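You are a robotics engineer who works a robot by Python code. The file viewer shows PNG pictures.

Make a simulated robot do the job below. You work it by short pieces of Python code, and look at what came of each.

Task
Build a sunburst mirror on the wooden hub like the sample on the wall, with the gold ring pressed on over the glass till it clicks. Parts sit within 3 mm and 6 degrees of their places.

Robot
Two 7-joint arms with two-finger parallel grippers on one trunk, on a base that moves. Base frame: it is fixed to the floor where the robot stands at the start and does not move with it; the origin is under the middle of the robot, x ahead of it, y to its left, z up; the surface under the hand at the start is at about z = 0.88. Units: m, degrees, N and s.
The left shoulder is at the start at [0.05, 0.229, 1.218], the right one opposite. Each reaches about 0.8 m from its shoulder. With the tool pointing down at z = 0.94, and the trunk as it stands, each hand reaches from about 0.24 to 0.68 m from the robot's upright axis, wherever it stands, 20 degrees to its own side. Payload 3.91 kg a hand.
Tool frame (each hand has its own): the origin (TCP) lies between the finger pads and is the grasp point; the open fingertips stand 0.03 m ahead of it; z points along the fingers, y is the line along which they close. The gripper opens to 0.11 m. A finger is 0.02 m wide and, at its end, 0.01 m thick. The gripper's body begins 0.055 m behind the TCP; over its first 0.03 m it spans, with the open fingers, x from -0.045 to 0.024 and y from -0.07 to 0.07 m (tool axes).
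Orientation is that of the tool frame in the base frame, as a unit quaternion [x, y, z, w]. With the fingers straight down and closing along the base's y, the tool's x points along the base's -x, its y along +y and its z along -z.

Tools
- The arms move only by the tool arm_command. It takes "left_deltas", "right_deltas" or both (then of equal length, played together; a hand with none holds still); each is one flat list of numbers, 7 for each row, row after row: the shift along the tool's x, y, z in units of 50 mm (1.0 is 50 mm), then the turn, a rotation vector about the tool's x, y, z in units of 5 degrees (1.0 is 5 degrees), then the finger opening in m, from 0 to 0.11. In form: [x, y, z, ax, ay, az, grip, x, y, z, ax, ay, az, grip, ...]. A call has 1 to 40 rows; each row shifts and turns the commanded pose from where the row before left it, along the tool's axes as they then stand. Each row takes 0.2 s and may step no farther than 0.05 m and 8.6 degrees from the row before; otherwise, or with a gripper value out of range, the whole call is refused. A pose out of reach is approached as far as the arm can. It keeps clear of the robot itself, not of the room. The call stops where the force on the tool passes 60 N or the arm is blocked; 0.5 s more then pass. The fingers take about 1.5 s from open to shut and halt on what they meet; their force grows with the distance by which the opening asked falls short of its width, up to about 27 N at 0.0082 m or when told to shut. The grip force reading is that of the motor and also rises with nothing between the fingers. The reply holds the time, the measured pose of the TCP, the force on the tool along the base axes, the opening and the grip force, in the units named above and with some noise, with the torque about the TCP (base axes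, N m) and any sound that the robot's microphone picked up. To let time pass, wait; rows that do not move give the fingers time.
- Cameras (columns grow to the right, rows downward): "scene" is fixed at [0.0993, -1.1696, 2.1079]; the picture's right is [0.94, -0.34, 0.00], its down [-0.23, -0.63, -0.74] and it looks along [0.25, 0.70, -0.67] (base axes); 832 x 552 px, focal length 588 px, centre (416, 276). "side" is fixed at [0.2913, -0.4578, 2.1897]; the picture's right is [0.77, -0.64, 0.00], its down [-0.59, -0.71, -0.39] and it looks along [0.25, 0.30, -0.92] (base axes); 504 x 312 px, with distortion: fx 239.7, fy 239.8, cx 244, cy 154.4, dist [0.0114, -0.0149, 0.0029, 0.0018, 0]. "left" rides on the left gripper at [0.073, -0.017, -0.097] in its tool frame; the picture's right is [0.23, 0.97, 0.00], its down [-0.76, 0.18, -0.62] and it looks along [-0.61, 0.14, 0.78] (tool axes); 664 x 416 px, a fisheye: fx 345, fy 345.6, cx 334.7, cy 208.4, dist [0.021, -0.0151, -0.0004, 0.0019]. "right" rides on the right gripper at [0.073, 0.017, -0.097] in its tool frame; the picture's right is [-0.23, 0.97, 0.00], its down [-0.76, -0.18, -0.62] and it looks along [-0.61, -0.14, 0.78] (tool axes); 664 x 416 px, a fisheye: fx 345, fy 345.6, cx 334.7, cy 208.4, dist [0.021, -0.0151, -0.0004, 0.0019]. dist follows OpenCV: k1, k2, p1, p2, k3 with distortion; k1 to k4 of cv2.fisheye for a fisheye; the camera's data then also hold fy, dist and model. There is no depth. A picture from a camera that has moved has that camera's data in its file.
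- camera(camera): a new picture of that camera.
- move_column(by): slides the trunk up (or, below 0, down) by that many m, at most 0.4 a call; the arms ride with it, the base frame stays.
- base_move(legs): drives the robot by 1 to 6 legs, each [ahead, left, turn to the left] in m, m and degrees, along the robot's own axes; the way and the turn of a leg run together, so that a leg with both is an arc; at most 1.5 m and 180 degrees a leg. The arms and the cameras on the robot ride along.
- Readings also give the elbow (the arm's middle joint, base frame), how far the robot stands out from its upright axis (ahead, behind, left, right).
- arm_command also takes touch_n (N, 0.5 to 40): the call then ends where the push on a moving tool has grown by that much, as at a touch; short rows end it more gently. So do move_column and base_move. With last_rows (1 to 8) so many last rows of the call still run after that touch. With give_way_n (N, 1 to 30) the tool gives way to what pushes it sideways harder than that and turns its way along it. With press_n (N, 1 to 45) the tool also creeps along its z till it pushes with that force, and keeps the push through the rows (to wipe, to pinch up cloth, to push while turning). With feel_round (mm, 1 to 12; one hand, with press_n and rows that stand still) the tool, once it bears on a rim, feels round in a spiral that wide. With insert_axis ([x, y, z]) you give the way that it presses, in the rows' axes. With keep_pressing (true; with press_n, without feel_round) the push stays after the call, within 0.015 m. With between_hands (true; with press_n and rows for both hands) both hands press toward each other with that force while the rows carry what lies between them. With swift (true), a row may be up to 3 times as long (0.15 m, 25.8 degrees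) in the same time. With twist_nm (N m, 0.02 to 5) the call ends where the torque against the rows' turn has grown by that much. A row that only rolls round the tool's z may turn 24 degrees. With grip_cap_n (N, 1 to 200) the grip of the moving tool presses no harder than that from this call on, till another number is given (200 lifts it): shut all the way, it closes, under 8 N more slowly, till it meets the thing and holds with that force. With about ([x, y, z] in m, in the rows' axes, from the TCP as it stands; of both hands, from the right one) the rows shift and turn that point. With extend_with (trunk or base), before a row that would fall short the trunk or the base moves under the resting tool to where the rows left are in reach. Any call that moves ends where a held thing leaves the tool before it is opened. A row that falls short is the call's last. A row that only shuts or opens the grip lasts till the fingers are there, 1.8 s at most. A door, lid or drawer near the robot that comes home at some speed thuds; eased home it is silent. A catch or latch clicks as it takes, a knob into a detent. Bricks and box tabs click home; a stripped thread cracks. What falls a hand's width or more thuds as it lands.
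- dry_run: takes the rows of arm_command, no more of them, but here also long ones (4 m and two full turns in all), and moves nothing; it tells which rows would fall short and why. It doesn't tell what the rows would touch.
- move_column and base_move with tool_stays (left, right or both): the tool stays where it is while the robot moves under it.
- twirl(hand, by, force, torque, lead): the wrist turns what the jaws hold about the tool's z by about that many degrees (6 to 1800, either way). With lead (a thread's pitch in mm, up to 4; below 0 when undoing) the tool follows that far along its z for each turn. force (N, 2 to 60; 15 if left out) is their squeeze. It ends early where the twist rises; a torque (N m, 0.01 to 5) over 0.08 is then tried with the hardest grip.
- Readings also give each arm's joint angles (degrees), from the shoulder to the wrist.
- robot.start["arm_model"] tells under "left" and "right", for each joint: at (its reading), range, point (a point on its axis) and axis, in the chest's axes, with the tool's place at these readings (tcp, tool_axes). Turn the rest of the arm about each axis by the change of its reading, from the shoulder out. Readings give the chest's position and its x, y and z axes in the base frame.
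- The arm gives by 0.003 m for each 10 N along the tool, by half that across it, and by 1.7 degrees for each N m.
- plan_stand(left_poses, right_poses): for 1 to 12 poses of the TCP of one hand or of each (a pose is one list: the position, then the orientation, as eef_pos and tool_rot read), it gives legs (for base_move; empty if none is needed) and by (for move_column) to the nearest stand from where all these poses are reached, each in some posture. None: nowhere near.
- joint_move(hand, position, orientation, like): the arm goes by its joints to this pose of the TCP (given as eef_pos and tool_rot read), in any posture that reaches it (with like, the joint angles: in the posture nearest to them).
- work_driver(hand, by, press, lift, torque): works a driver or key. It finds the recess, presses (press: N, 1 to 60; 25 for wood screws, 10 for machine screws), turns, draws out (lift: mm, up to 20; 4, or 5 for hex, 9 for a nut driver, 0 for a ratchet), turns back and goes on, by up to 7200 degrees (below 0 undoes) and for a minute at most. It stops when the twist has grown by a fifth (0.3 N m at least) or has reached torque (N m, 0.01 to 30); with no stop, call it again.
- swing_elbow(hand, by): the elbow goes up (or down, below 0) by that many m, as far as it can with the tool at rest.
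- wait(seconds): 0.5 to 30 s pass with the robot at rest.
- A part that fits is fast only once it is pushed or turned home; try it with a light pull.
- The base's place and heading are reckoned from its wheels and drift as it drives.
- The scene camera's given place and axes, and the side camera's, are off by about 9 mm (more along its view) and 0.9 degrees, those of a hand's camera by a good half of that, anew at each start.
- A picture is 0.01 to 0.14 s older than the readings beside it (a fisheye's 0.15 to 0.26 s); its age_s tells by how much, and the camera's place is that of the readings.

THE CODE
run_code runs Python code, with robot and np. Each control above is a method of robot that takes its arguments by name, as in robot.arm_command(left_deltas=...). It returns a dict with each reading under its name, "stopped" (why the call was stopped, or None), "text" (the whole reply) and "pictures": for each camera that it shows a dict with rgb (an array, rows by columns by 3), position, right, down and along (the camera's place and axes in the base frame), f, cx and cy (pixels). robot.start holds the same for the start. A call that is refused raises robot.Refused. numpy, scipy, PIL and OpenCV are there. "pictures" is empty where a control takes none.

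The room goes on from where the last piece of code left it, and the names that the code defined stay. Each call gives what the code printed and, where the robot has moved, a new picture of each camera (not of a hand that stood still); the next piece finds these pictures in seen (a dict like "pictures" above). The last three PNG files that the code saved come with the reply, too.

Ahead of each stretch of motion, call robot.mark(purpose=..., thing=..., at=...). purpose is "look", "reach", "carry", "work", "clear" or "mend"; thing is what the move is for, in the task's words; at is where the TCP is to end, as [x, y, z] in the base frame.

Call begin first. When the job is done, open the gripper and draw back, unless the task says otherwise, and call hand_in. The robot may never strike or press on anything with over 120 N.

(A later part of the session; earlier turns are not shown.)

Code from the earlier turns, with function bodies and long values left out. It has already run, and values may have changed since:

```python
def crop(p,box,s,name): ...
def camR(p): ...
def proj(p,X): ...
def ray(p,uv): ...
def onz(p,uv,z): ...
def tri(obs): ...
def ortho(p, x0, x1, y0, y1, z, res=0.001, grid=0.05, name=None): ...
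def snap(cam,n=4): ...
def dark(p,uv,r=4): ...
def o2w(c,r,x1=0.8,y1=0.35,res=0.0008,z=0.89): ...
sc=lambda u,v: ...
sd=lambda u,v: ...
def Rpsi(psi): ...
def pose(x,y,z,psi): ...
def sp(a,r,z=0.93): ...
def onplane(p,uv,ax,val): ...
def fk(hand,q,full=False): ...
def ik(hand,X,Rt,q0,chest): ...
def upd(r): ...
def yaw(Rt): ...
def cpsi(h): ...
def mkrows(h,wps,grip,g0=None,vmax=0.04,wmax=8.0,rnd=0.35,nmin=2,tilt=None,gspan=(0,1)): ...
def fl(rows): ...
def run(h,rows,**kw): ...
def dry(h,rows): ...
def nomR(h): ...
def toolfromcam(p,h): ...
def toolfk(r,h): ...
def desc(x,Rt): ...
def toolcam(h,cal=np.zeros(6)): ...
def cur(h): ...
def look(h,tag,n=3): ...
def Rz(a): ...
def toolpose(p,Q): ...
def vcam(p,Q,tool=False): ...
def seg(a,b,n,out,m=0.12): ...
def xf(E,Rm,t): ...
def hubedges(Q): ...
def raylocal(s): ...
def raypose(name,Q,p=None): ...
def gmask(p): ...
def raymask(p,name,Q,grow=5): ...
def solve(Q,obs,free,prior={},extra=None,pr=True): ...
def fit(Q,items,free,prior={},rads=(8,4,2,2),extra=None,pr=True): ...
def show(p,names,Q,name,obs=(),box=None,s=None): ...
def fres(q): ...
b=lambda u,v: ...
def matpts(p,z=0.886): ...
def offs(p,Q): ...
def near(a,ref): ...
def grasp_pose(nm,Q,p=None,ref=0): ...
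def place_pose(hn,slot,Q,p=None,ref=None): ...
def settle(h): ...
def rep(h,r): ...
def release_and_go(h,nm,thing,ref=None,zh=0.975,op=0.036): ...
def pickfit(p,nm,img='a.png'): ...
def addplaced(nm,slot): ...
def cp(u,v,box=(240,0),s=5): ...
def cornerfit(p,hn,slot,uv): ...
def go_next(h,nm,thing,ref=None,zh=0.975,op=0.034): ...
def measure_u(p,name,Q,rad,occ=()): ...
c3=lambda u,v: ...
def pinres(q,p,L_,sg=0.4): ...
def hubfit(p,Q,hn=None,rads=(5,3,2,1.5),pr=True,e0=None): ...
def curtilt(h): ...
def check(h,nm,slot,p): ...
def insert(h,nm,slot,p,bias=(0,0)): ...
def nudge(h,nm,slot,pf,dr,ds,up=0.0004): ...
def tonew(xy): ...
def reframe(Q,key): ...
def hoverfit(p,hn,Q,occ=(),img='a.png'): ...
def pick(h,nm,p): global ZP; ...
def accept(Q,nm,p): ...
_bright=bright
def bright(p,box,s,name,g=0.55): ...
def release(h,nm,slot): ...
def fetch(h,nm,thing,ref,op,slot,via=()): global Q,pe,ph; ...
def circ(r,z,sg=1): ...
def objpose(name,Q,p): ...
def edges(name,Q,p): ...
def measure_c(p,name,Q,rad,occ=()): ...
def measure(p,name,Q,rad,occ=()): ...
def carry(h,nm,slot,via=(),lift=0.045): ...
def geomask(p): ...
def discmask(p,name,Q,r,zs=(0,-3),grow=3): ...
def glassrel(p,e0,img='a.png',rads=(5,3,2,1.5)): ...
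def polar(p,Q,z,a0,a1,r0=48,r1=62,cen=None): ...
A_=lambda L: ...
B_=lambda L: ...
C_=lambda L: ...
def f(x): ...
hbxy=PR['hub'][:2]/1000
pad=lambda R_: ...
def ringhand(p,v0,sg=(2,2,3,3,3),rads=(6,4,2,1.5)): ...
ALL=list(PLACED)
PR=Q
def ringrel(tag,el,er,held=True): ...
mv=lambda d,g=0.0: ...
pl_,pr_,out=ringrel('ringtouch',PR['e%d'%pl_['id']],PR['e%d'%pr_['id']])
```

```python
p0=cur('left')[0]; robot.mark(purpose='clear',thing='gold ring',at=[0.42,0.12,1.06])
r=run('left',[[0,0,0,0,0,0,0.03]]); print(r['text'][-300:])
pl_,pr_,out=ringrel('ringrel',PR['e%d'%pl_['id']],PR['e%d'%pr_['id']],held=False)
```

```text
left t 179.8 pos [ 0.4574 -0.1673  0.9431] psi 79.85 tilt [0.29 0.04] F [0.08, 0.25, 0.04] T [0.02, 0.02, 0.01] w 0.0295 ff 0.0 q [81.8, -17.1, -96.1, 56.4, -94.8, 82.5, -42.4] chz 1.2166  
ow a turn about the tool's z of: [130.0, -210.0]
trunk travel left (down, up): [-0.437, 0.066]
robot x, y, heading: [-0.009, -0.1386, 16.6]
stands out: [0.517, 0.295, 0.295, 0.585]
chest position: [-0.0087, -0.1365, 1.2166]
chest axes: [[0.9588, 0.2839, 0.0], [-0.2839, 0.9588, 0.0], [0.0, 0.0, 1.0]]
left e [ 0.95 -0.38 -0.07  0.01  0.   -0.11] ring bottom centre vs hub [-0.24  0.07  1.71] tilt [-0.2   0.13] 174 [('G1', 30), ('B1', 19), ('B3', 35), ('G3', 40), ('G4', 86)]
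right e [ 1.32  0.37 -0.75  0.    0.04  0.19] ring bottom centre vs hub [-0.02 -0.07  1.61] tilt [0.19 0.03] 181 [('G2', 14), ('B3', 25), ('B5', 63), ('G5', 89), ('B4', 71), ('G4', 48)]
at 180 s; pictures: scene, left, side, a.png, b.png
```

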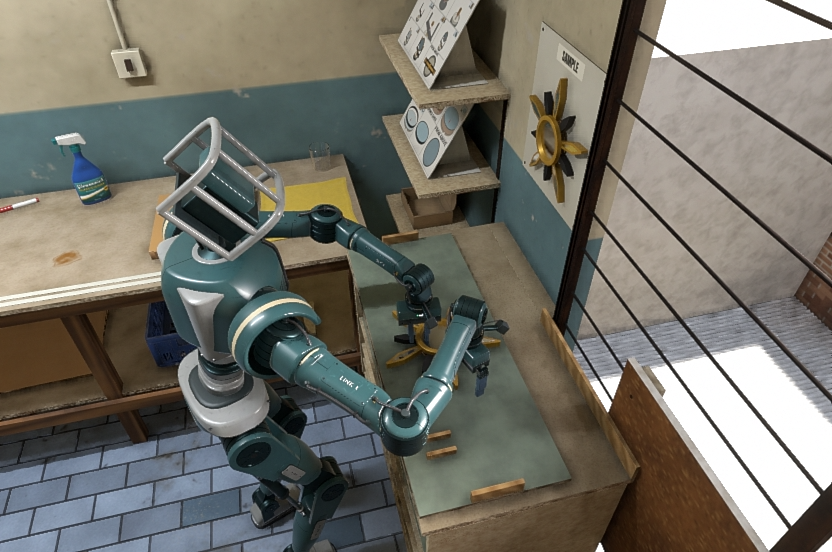

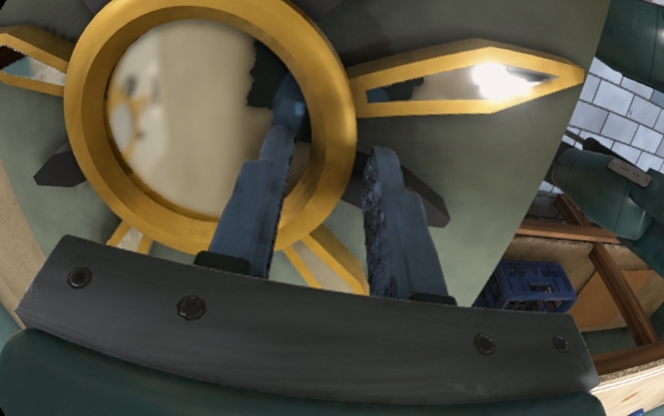

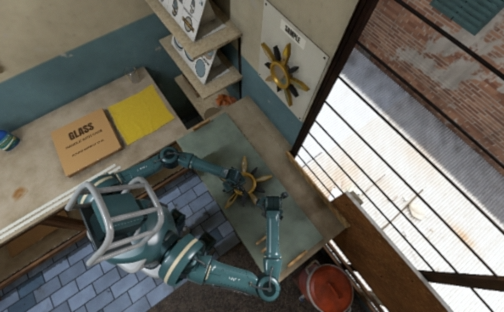

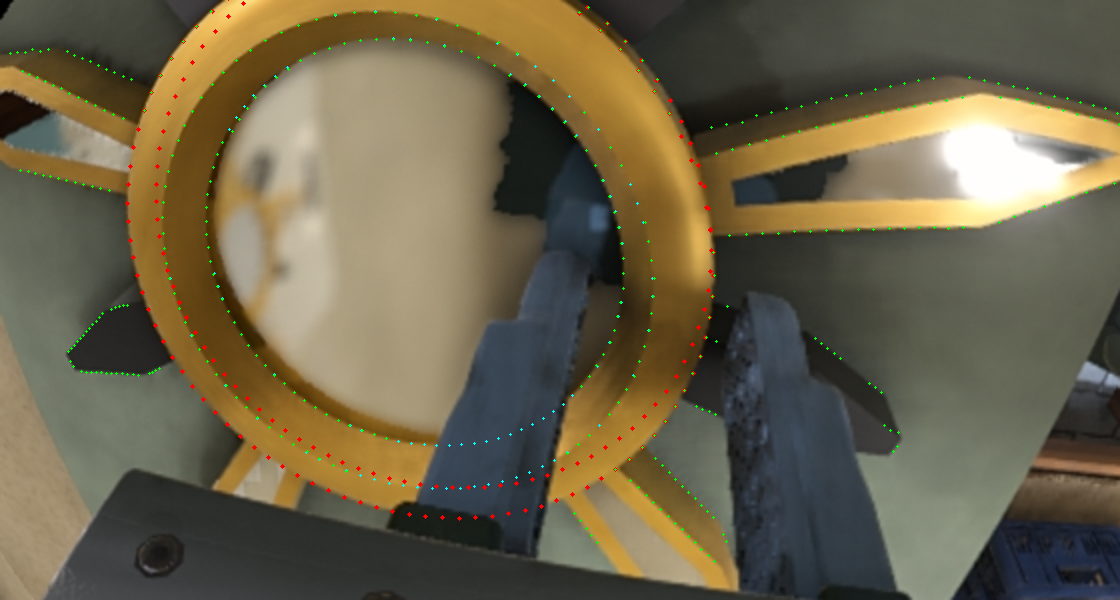

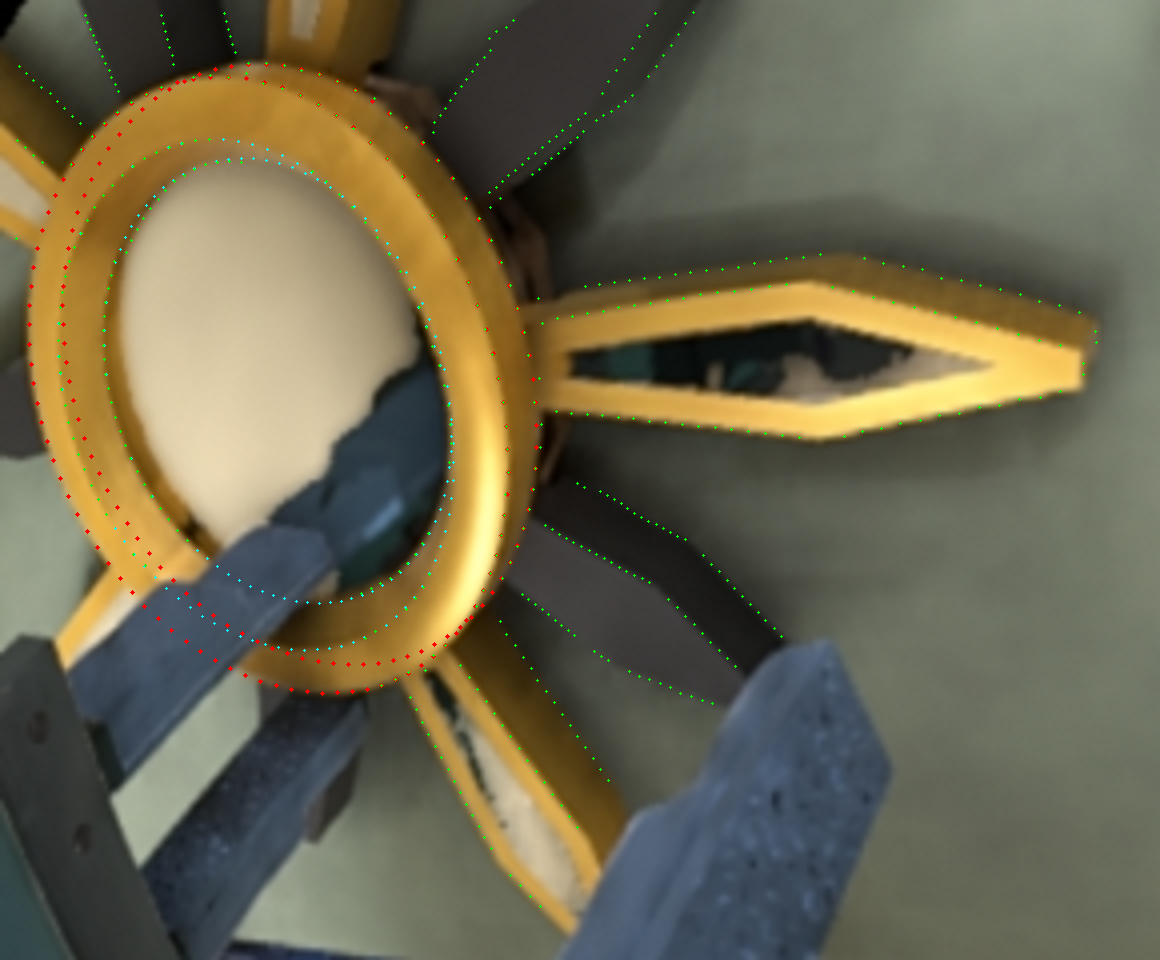

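```python
p0=cur('left')[0]; ps=cpsi('left')
rl=mkrows('left',[(p0[0],p0[1],0.985,ps),(0.41,0.12,1.06,ps)],0.05,g0=0.03,gspan=(0.2,0.6),vmax=0.035)
x,y=hbxy-[0.0014,0.0]; ps=cpsi('right')
rr=mkrows('right',[(x,y,0.985,-166.3),(x,y,0.972,-166.3)],0.106,g0=0.108,vmax=0.03); rr=np.vstack([[[0]*6+[0.108]]*3,rr]+[[0,0,s/0.05,0,0,0,0.105] for s in (0.006,0.005,0.003)])
n=max(len(rr),len(rl)); pad=lambda R_:np.vstack([R_]+[[0]*6+[R_[-1,6]]]*(n-len(R_)))
d=robot.dry_run(left_deltas=fl(pad(rl)),right_deltas=fl(pad(rr))); print(d['text']); assert 'every row is in reach' in d['text']
robot.mark(purpose='reach',thing='gold ring',at=[float(x),float(y),0.954])
r=upd(robot.arm_command(left_deltas=fl(pad(rl)),right_deltas=fl(pad(rr)))); print(r['stopped']); r=settle('right'); rep('left',r); rep('right',r)
def ringR(tag,e0):
    p=look('right',tag,4); e='e%d'%p['id']; Q=dict(PR); Q[e]=np.array(e0,float); geomask(p); m0=p['mask'].copy(); p['mask']=m0|discmask(p,'ring',Q,65,zs=(0,11),grow=5)
    vis=[k for k in ALL if len(measure(p,k,Q,4)['i'])>10]
    Q,o2=fit(Q,[(p,k) for k in vis],[e],{e:(np.zeros(6),np.array([3,3,2,.06,.06,.5]))},(6,3,2,1.5),pr=False); p['mask']=m0
    Q,o1=fit(Q,[(p,'ring')],['ring'],{'ring':(Q['ring'].copy(),np.array([2,2,3,2,2]))},(4,3,2,1.5),pr=False)
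    print('e',Q[e].round(2),'ring bottom centre vs hub',(Q['ring'][:3]-Q['hub'][:3]).round(2),'tilt',Q['ring'][3:].round(2),'tcp vs ring',(toolpose(p,Q)[0]*1000-Q['ring'][:3]).round(1))
    PR[e]=Q[e]; PR['ring']=Q['ring']; show(p,['ring'],Q,'a.png',o1+o2,box=(80,0,620,280),s=2); _bright(p,(160,0,500,270),3.5,'b.png',0.8); return p
pp=ringR('prepress',PR['e67'])
```

```text
every row is in reach
None
left t 183.6 pos [0.409  0.119  1.0596] psi 80.08 tilt [0.12 0.12] F [0.0, 0.3, -0.06] T [-0.03, -0.02, -0.04] w 0.0499 ff 0.0 q [93.1, 33.6, -88.2, 96.5, -87.2, 93.2, -53.4] chz 1.2166  
right t 183.6 pos [ 0.5117 -0.1774  0.9576] psi -166.44 tilt [-0.02 -0.1 ] F [-0.02, 0.07, 0.05] T [0.01, 0.01, 0.0] w 0.1051 ff 0.1 q [68.6, 39.2, -72.7, 94.1, -106.2, 94.5, 54.7] chz 1.2166  
e [ 1.32 -0.04 -0.43 -0.02  0.01  0.03] ring bottom centre vs hub [ 0.17 -0.16  1.9 ] tilt [-0.12  0.46] tcp vs ring [-0.5  0.1 46.7]
at 184 s; pictures: scene, right, left, side, a.png, b.png
```

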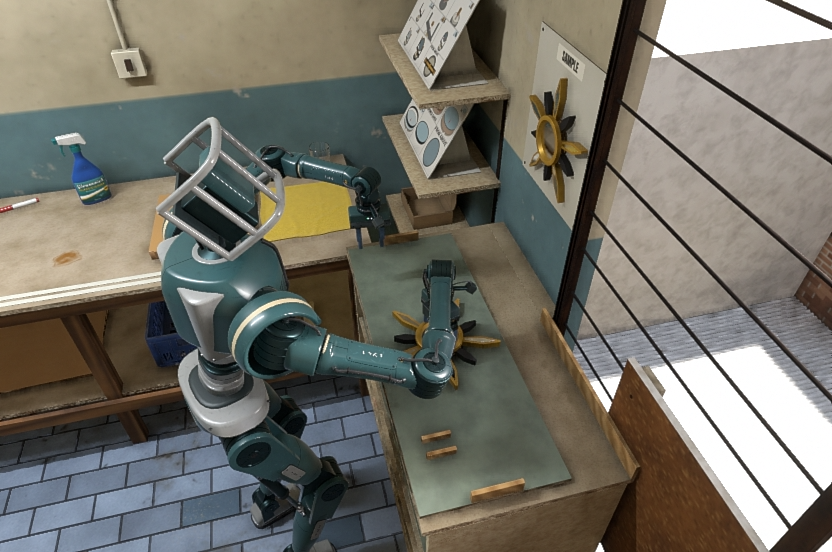

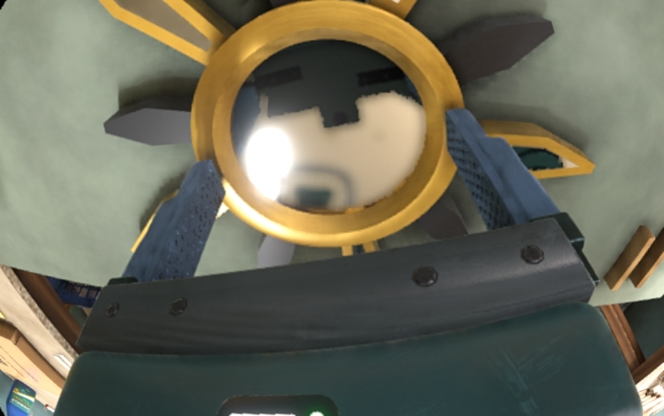

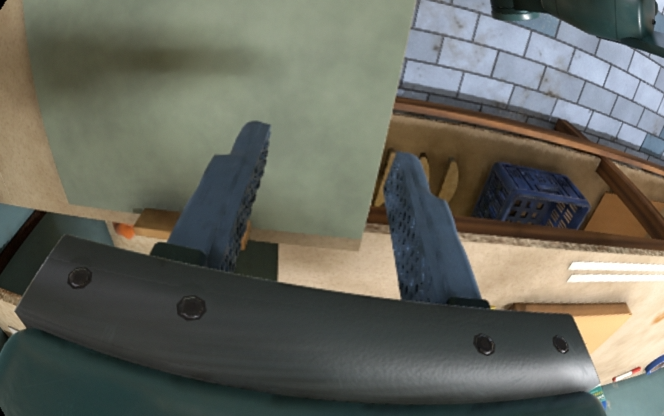

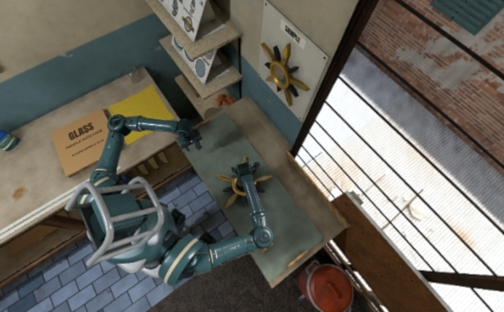

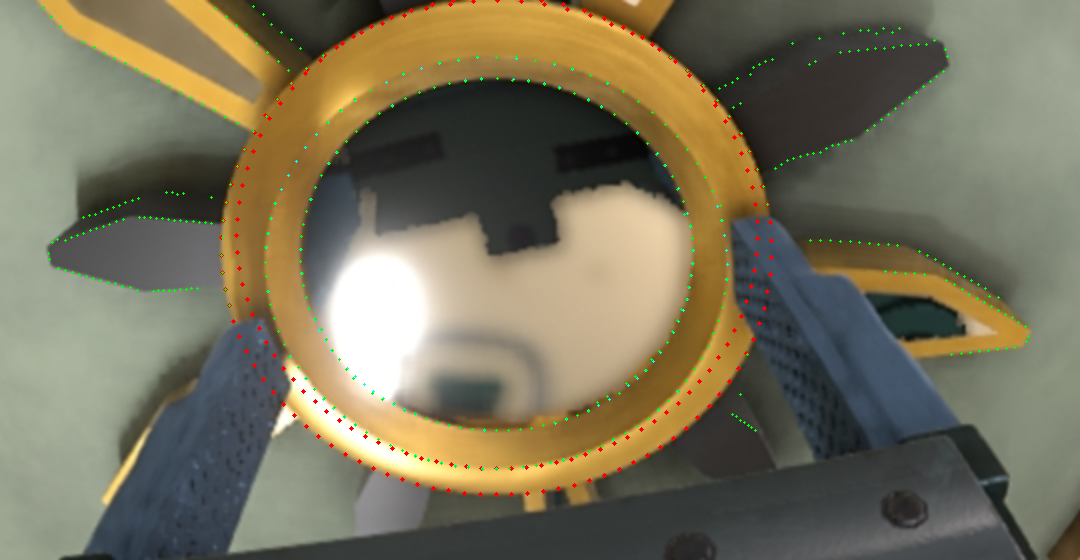

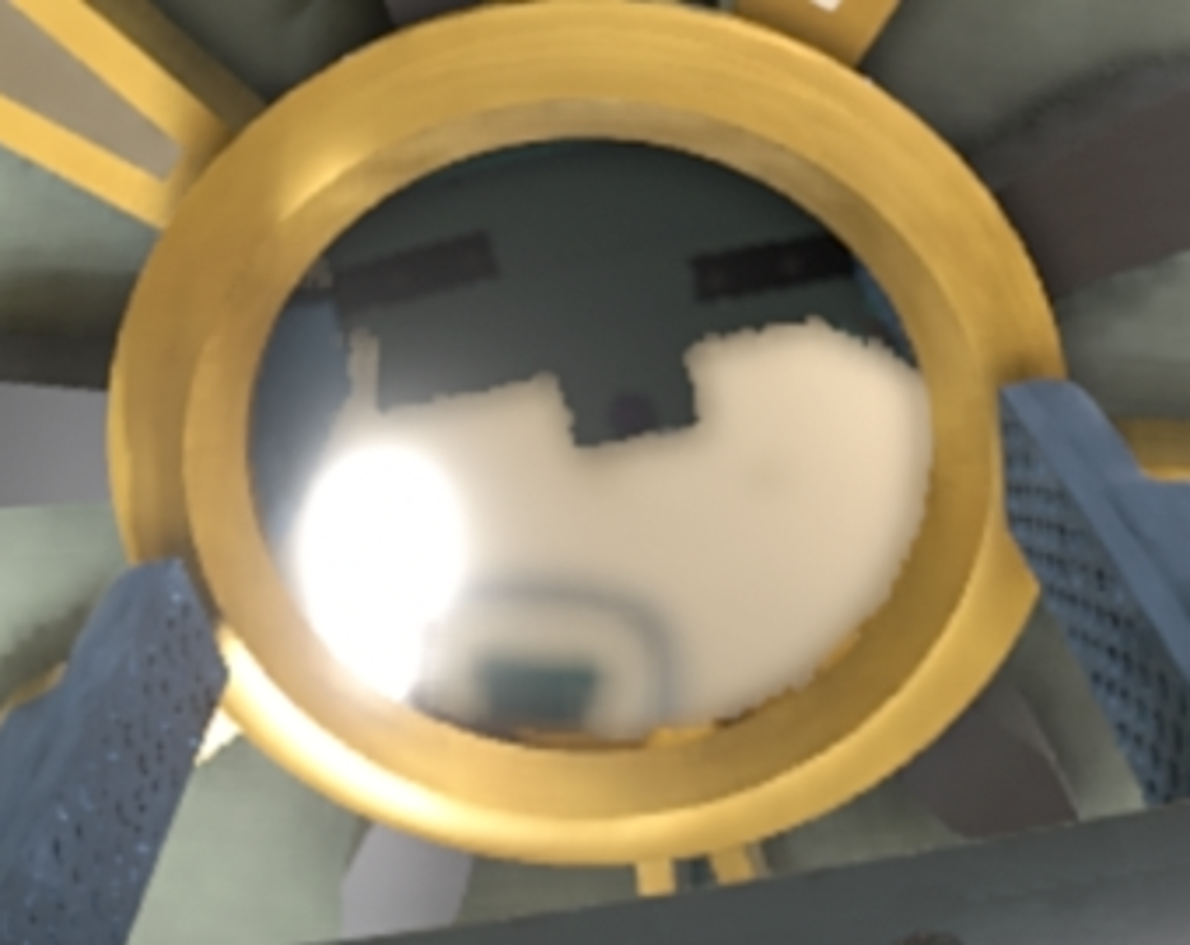

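```python
p0=cur('right')[0]; robot.mark(purpose='work',thing='gold ring',at=[float(p0[0]),float(p0[1]),0.952])
r=run('right',[[0,0,0.0015/0.05,0,0,0,0.105]]*5,touch_n=3)
for F in (14,22,30):
    r=run('right',[[0]*6+[0.105]]*4,press_n=F,keep_pressing=True)
    if 'click' in r['text'].lower() or r['stopped']: break
print(r['text'])
pp=ringR('pressed',PR['e%d'%pp['id']])
```

```text
right t 185.1 pos [ 0.5114 -0.1775  0.9545] psi -166.42 tilt [-0.06 -0.09] F [-0.4, 0.0, 0.5] T [0.03, 0.0, 0.0] w 0.1051 ff 0.0 q [68.3, 39.2, -72.8, 94.0, -106.4, 94.2, 54.6] chz 1.2165 STOP stopped in row 5 (right hand): the force on the tool changed by as much as was asked; the commanded pose now lies on the row's line, as far along as the tool got
   extra {'stopped in row 5 (right hand)': "the force on the tool changed by as much as was asked; the commanded pose now lies on the row's line, as far along as the tool got"}
right t 186.2 pos [ 0.5118 -0.1776  0.9529] psi -166.50 tilt [ 0.01 -0.05] F [-0.49, -1.58, 11.44] T [-0.02, 0.09, -0.03] w 0.1051 ff 0.0 q [68.1, 39.1, -72.9, 93.7, -106.6, 93.9, 54.5] chz 1.2167  
   extra {'right_still pressing with': 14, 'heard': 'snap'}
right t 187.2 pos [ 0.5136 -0.1777  0.9538] psi -166.54 tilt [0.32 0.03] F [-2.1, -3.28, 19.72] T [-0.1, 0.16, 0.03] w 0.1051 ff 0.0 q [68.1, 39.1, -72.8, 93.6, -106.8, 93.8, 54.4] chz 1.2167  
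   extra {'right_still pressing with': 22}
right t 188.2 pos [ 0.5123 -0.1771  0.953 ] psi -166.44 tilt [0.23 0.02] F [-2.95, -4.73, 28.09] T [-0.16, 0.23, 0.02] w 0.1051 ff 0.1 q [68.0, 39.0, -72.8, 93.5, -106.8, 93.8, 54.3] chz 1.2165  
   extra {'right_still pressing with': 30}
time_s: 188.2
left_eef_pos: [0.4078, 0.1199, 1.0607]
left_tool_rot: [-0.644, 0.765, -0.001, 0.002]
left_wrist_force: [0.0, -0.2, 0.5]
left_mean force: [0.08, -0.15, -0.27]
left_torque: [-0.01, -0.03, 0.01]
left_gripper_width: 0.0499
left_finger_force: 0.1
left_joint angles: [93.0, 33.6, -88.2, 96.5, -87.2, 93.1, -53.4]
left_elbow: [0.189, 0.3221, 1.2323]
right_eef_pos: [0.5121, -0.1771, 0.9532]
right_tool_rot: [0.993, 0.118, 0.002, 0.0]
right_wrist_force: [-3.8, -5.4, 31.4]
right_mean force: [-2.95, -4.73, 28.09]
right_still pressing with: 30
right_torque: [-0.16, 0.23, 0.02]
right_gripper_width: 0.1051
right_finger_force: 0.1
right_joint angles: [68.0, 39.0, -72.8, 93.5, -106.8, 93.8, 54.3]
right_elbow: [0.3825, -0.443, 1.1266]
right joints allow a turn about the tool's z of: [120.0, -220.0]
trunk travel left (down, up): [-0.437, 0.066]
robot x, y, heading: [-0.0091, -0.1386, 16.6]
stands out: [0.586, 0.295, 0.445, 0.478]
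chest position: [-0.0104, -0.1367, 1.2165]
chest axes: [[0.9589, 0.2839, 0.0029], [-0.2839, 0.9589, -0.0005], [-0.003, -0.0003, 1.0]]
e [ 0.6  -0.06  0.01 -0.   -0.    0.04] ring bottom centre vs hub [0.25 0.14 0.77] tilt [-0.06  0.17] tcp vs ring [-0.7 -0.  43.7]
at 188 s; pictures: scene, right, side, a.png, b.png
```

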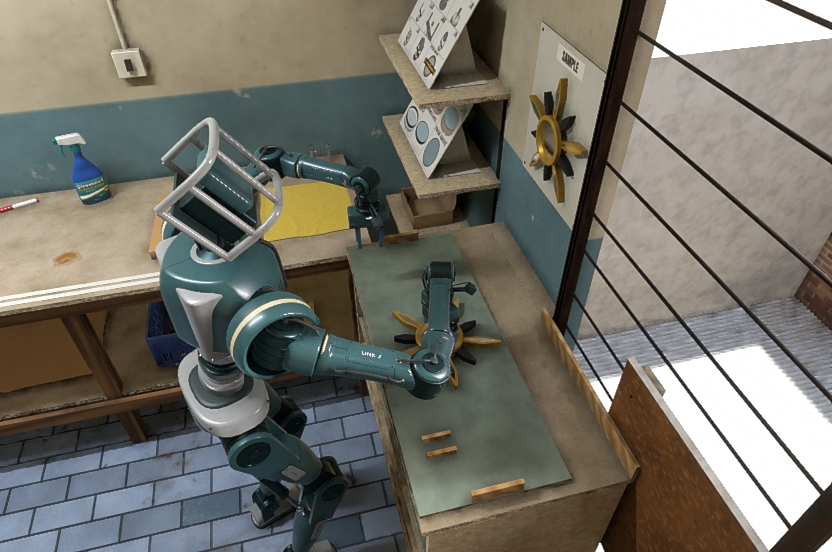

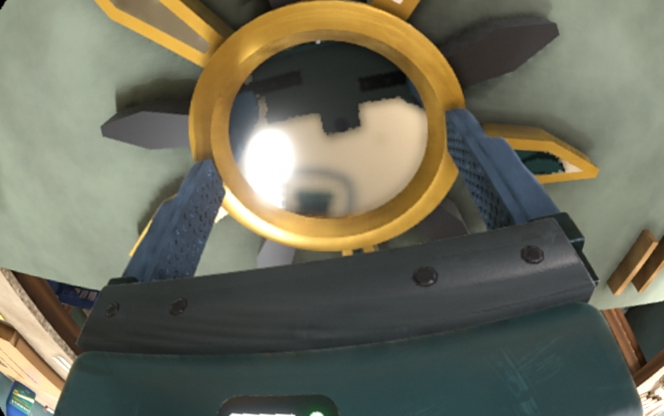

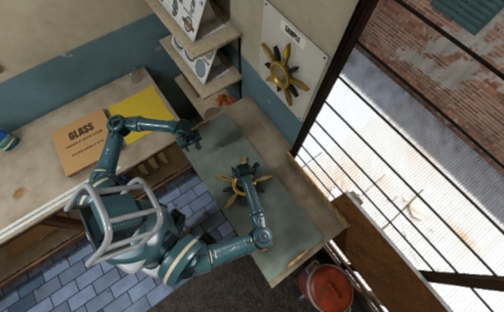

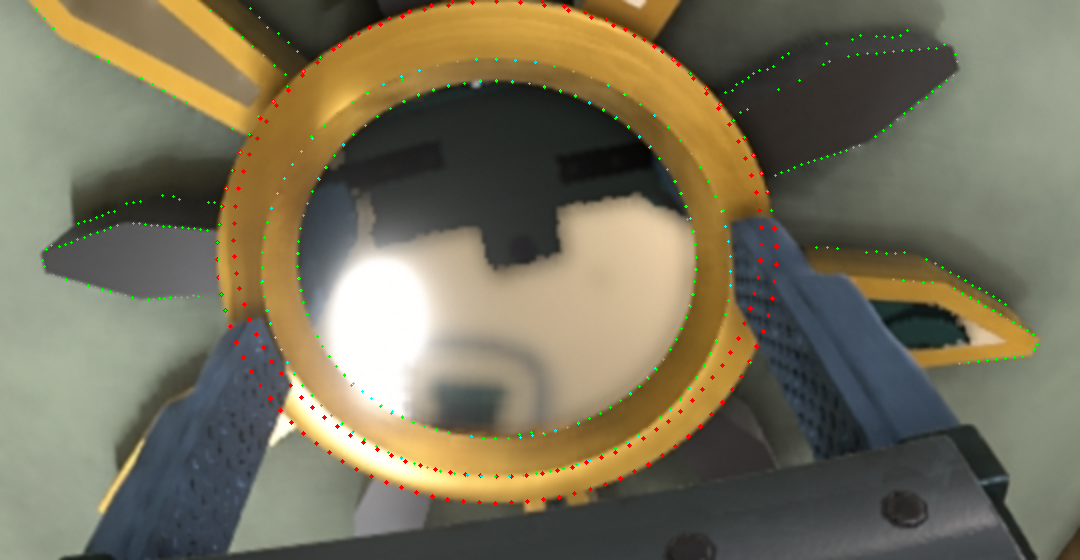

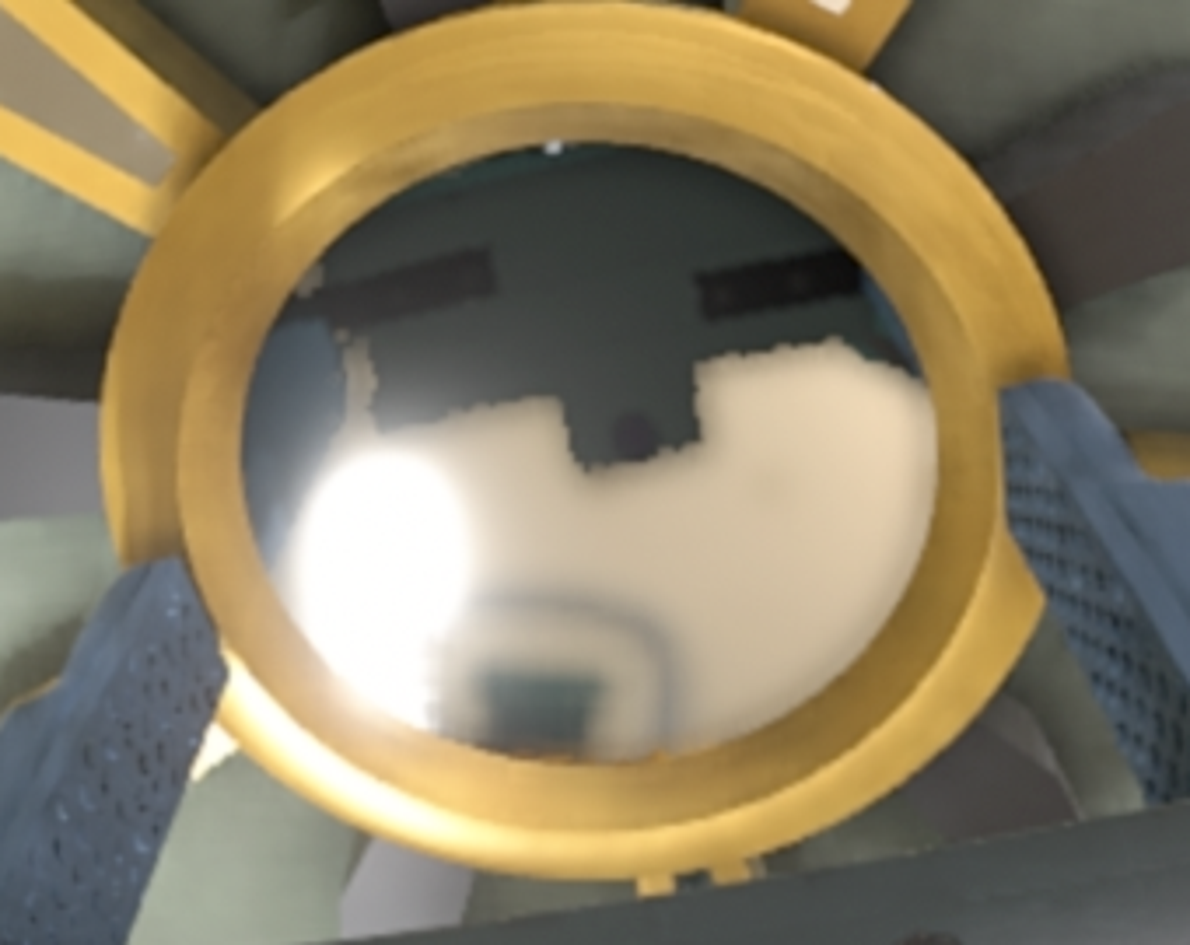

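```python
r=run('right',[[0,0,-s/0.05,0,0,0,0.105] for s in (0.003,0.004,0.005,0.004)]); rep('right',settle('right'))
pp=ringR('unloaded',PR['e%d'%pp['id']])
```

```text
right t 189.2 pos [ 0.5113 -0.1761  0.9521] psi -166.42 tilt [-0.1  -0.14] F [-1.0, 0.2, -0.3] T [0.0, 0.01, -0.02] w 0.1051 ff 0.2 q [68.2, 39.1, -72.8, 93.9, -106.5, 94.2, 54.6] chz 1.2151  
right t 189.7 pos [ 0.5108 -0.1758  0.9526] psi -166.33 tilt [-0.08 -0.12] F [-0.13, -0.37, 0.15] T [0.0, 0.0, 0.0] w 0.1051 ff 0.0 q [68.2, 39.1, -72.8, 94.0, -106.5, 94.2, 54.6] chz 1.2154  
e [ 2.17 -1.47  0.71 -0.02  0.02 -0.08] ring bottom centre vs hub [0.18 0.13 0.8 ] tilt [-0.11  0.25] tcp vs ring [-0.6 -0.1 44. ]
at 190 s; pictures: scene, side, a.png, b.png
```

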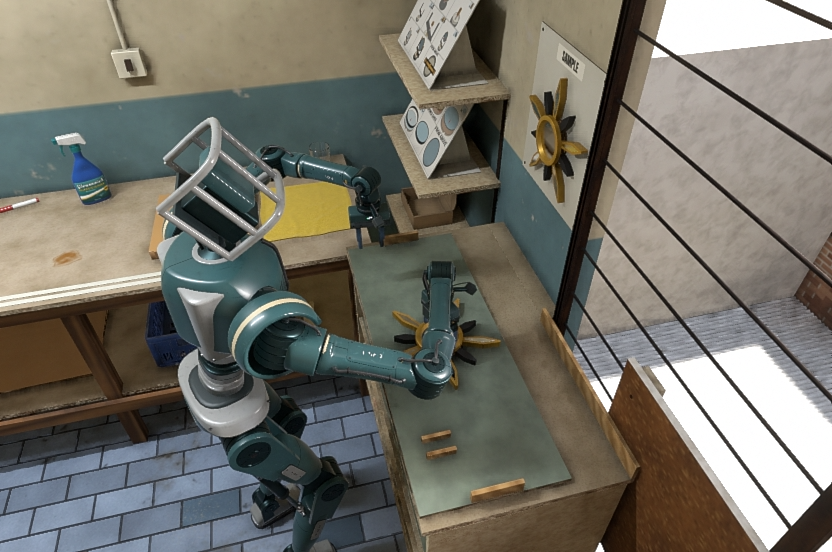

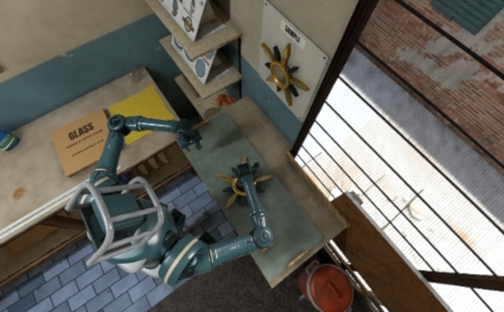

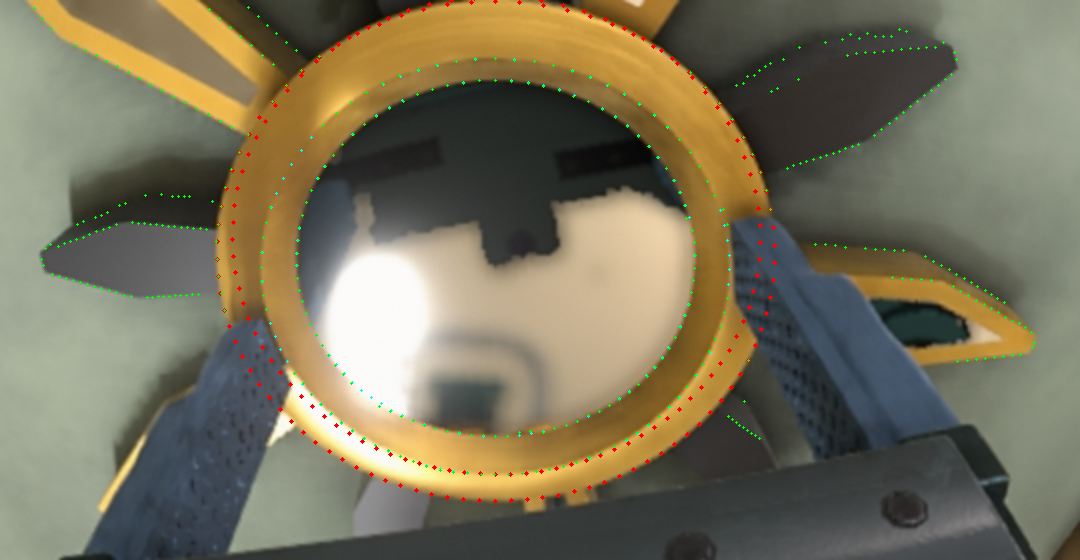

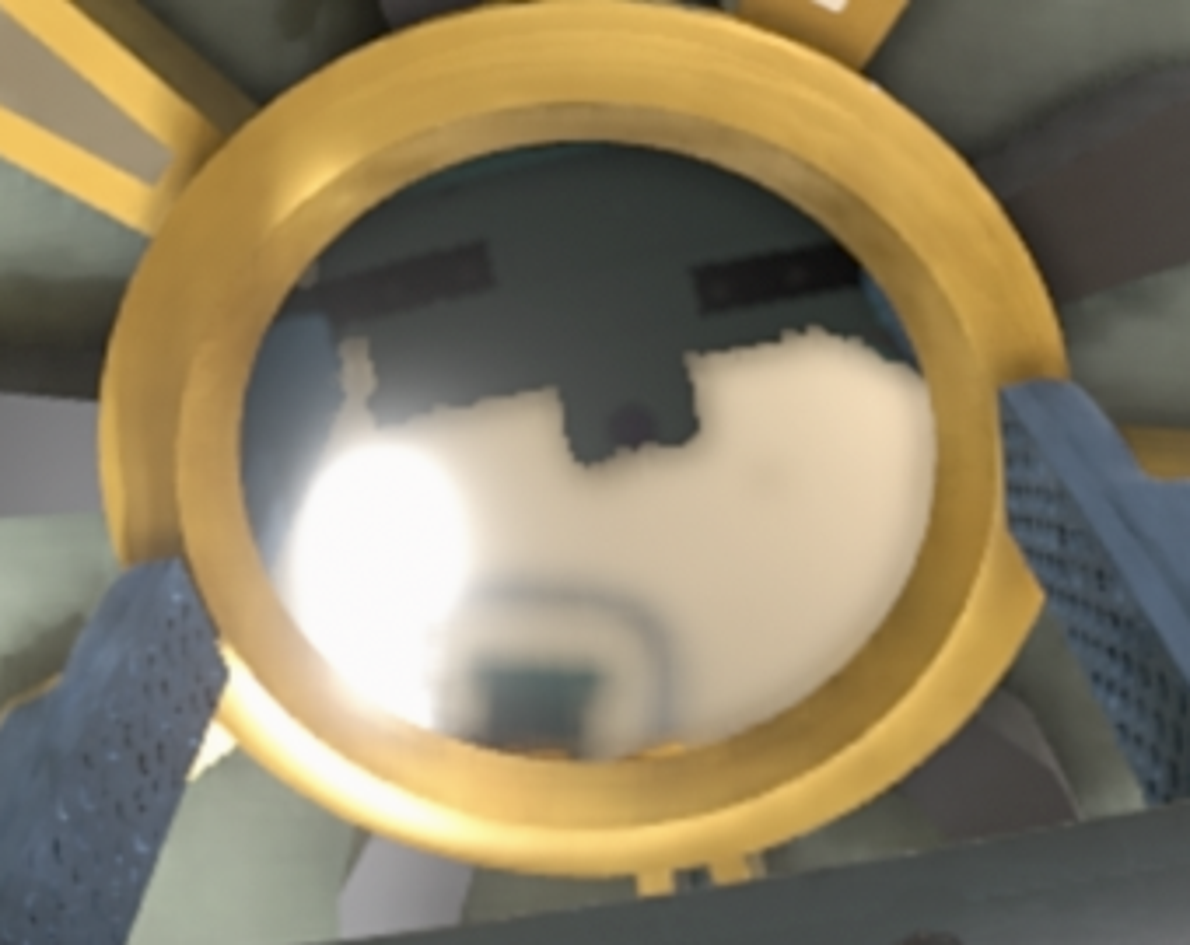

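```python
o,_=offs(pp,PR); c=PR['ring'][:2]/1000-0.5*(o[:2]+[0.0013,-0.0002]); G=c+0.0553*np.array([np.cos(np.radians(-76.3)),np.sin(np.radians(-76.3))]); p0=cur('right')[0]
robot.mark(purpose='reach',thing='gold ring',at=[float(G[0]),float(G[1]),0.945])
rows=mkrows('right',[(p0[0]+0.001,p0[1]-0.004,0.966,-166.3),(G[0],G[1],0.966,-166.3),(G[0],G[1],0.959,-166.3)],0.034,g0=0.105,vmax=0.011,gspan=(0.12,0.8))
r=run('right',rows); assert not r['stopped'] and abs(r['right_gripper_width']-0.034)<0.004
r=run('right',np.vstack([mkrows('right',[(G[0],G[1],0.9452,-166.3)],0.03,vmax=0.004),[[0]*6+[0.03]]]),touch_n=2)
pp=ringR('prepull',[1.5,-0.5,0,0,0,0])
```

```text
right t 192.0 pos [ 0.5252 -0.2309  0.9593] psi -166.05 tilt [0.03 0.08] F [-0.8, 0.3, -0.9] T [-0.02, -0.01, -0.01] w 0.0551 ff 0.0 q [67.7, 47.1, -71.1, 95.4, -104.7, 93.4, 47.9] chz 1.2155  
Traceback (most recent call last):
  File "code84", line 5, in <module>
    r=run('right',rows); assert not r['stopped'] and abs(r['right_gripper_width']-0.034)<0.004
                                ^^^^^^^^^^^^^^^^^^^^^^^^^^^^^^^^^^^^^^^^^^^^^^^^^^^^^^^^^^^^^^
AssertionError
at 192 s; pictures: scene, right, side
```

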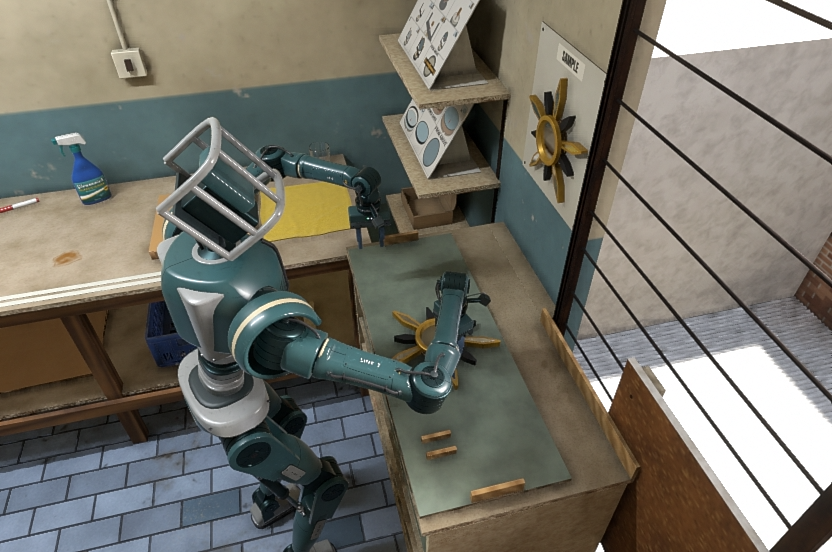

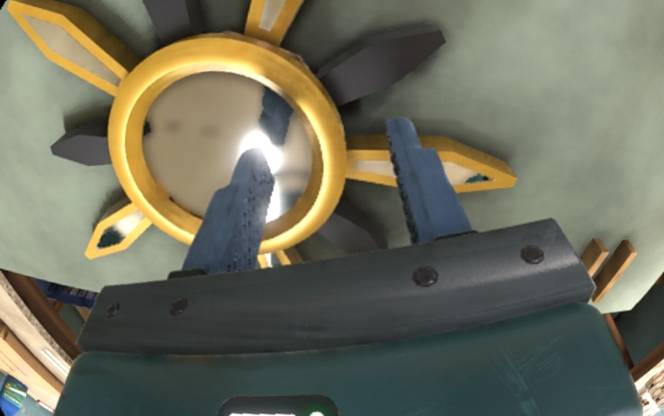

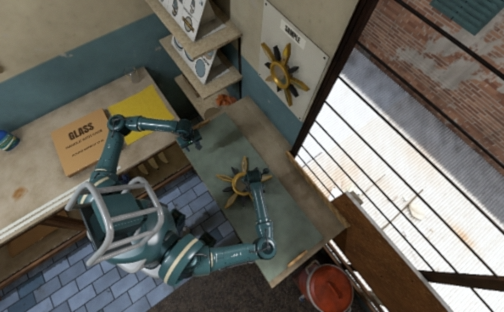

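```python
r=run('right',np.vstack([mkrows('right',[(G[0],G[1],0.9452,-166.3)],0.03,vmax=0.004),[[0]*6+[0.03]]]),touch_n=2)
pp=ringR('prepull',[1.5,-0.5,0,0,0,0])
x,Rm=toolpose(pp,PR); print('ring centre in tool frame',(Rm.T@(PR['ring'][:3]-x*1000)).round(2))
```

```text
right t 194.2 pos [ 0.5255 -0.2299  0.9451] psi -166.55 tilt [0.02 0.1 ] F [-0.8, -0.1, 0.4] T [-0.01, 0.01, -0.01] w 0.0301 ff 0.1 q [66.4, 46.7, -71.7, 94.6, -105.8, 91.8, 48.1] chz 1.2155  
e [ 1.57 -1.28  0.8  -0.04  0.03  0.04] ring bottom centre vs hub [0.17 0.07 0.52] tilt [-0.04  0.13] tcp vs ring [ 13.6 -54.   36.8]
ring centre in tool frame [ -0.65 -55.62  36.84]
at 194 s; pictures: scene, right, side, a.png, b.png
```

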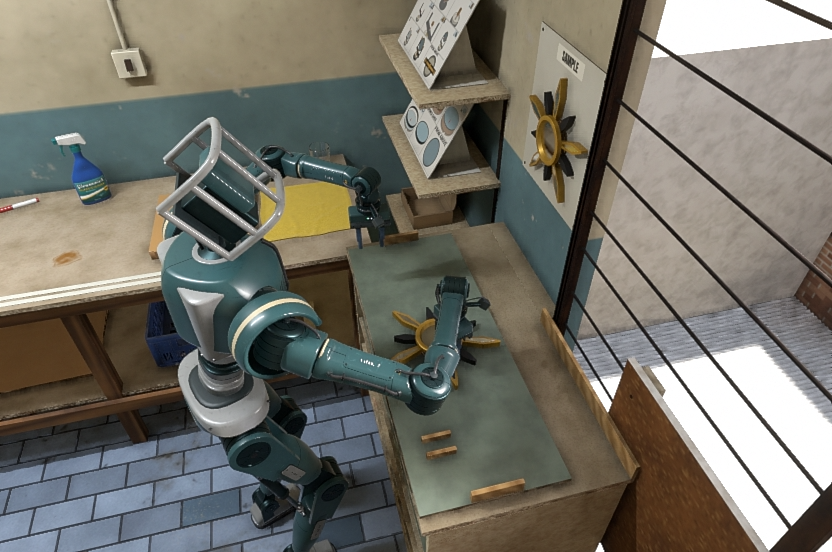

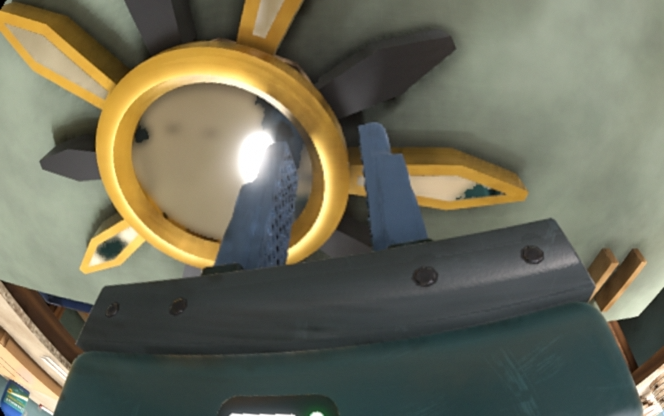

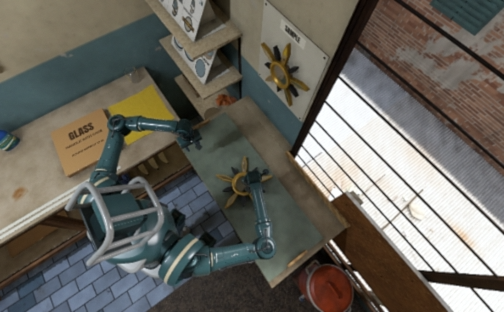

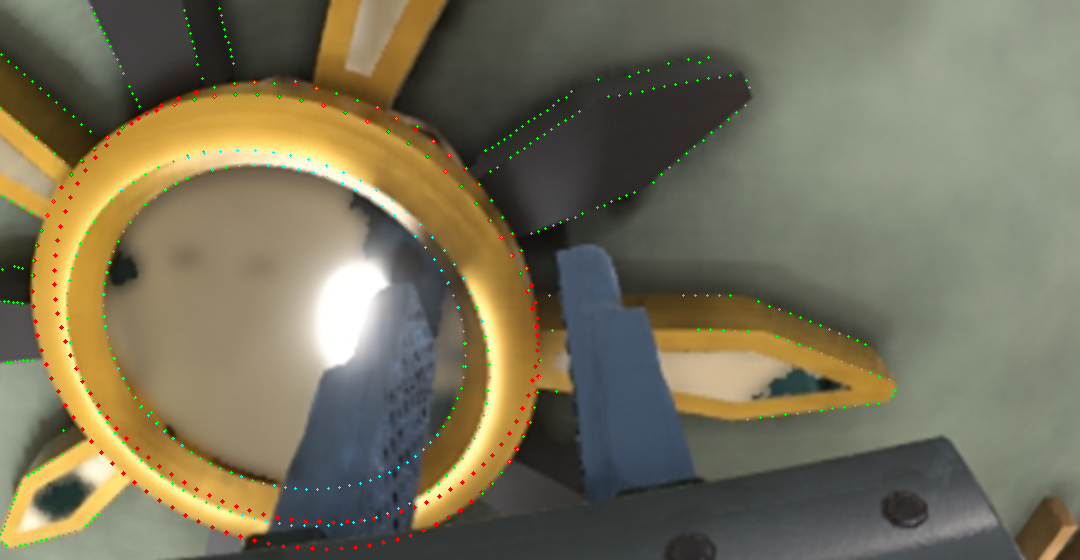

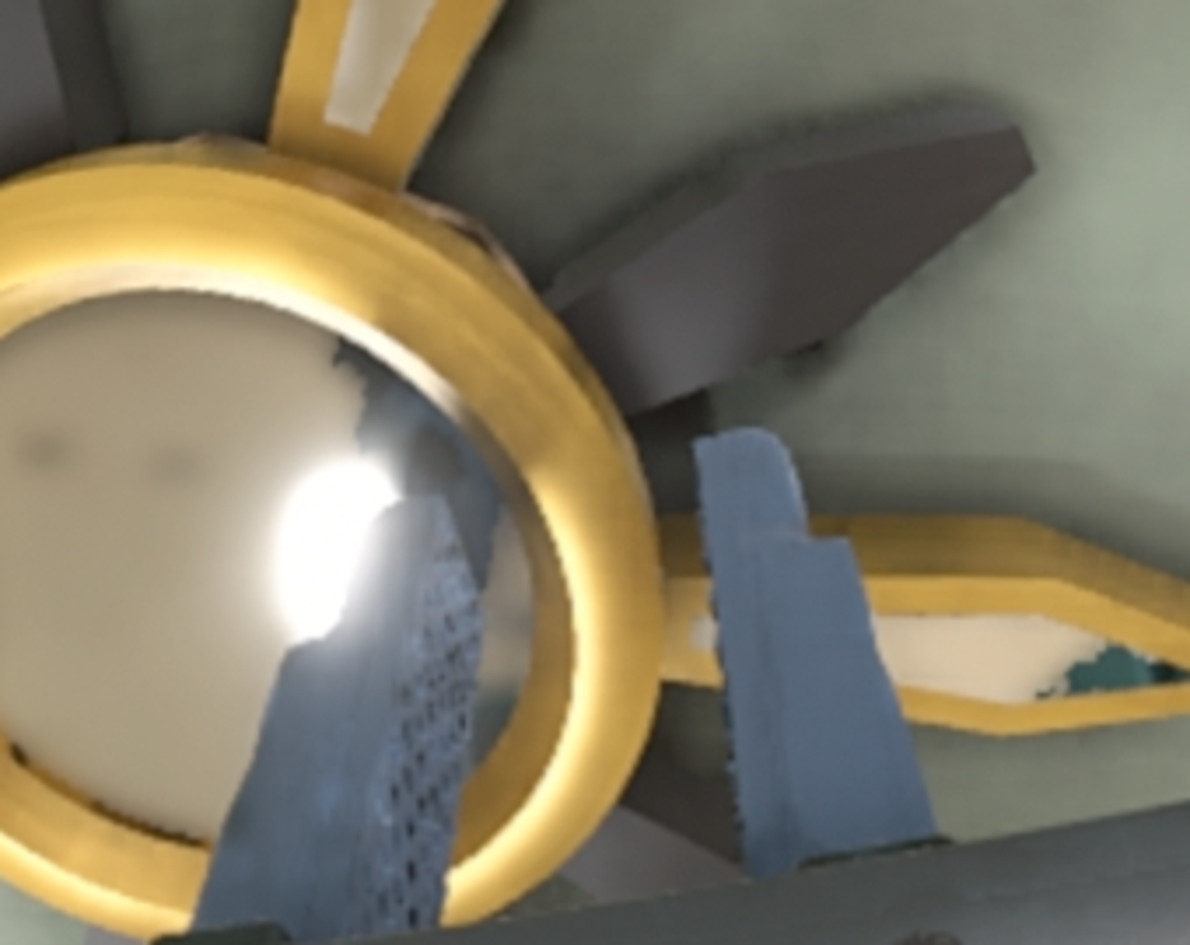

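```python
robot.mark(purpose='work',thing='gold ring',at=[float(G[0]),float(G[1]),0.945])
r=run('right',[[0,0,0.0015/0.05,0,0,0,0.03],[0]*7],grip_cap_n=10)
pa_=ringR('pinched',PR['e%d'%pp['id']])
assert not r['stopped'] and np.linalg.norm(r['right_wrist_force'])<7
r=run('right',[[0,0,-0.0007/0.05,0,0,0,0]]*5,touch_n=2)
pp=ringR('pulled',PR['e%d'%pa_['id']])
```

```text
right t 195.9 pos [ 0.5253 -0.2299  0.9438] psi -166.32 tilt [0.05 0.12] F [0.2, -0.8, 0.4] T [0.02, 0.01, 0.03] w 0.017 ff 8.0 q [66.3, 46.7, -71.8, 94.6, -105.9, 91.6, 47.9] chz 1.2155  
e [ 1.73 -1.37  0.5  -0.03  0.05 -0.05] ring bottom centre vs hub [0.15 0.07 0.53] tilt [0.01 0.09] tcp vs ring [ 13.6 -54.   35.2]
right t 197.4 pos [ 0.5251 -0.23    0.9469] psi -166.49 tilt [0.23 0.04] F [0.2, -0.2, -2.0] T [0.02, 0.01, 0.01] w 0.0166 ff 7.9 q [66.5, 46.8, -71.6, 95.0, -105.9, 92.0, 48.3] chz 1.2155  
e [ 1.86 -1.31 -0.83  0.07  0.12  0.34] ring bottom centre vs hub [0.2  0.02 1.1 ] tilt [-0.03 -1.08] tcp vs ring [ 13.4 -54.   36.4]
at 197 s; pictures: scene, right, side, a.png, b.png
```

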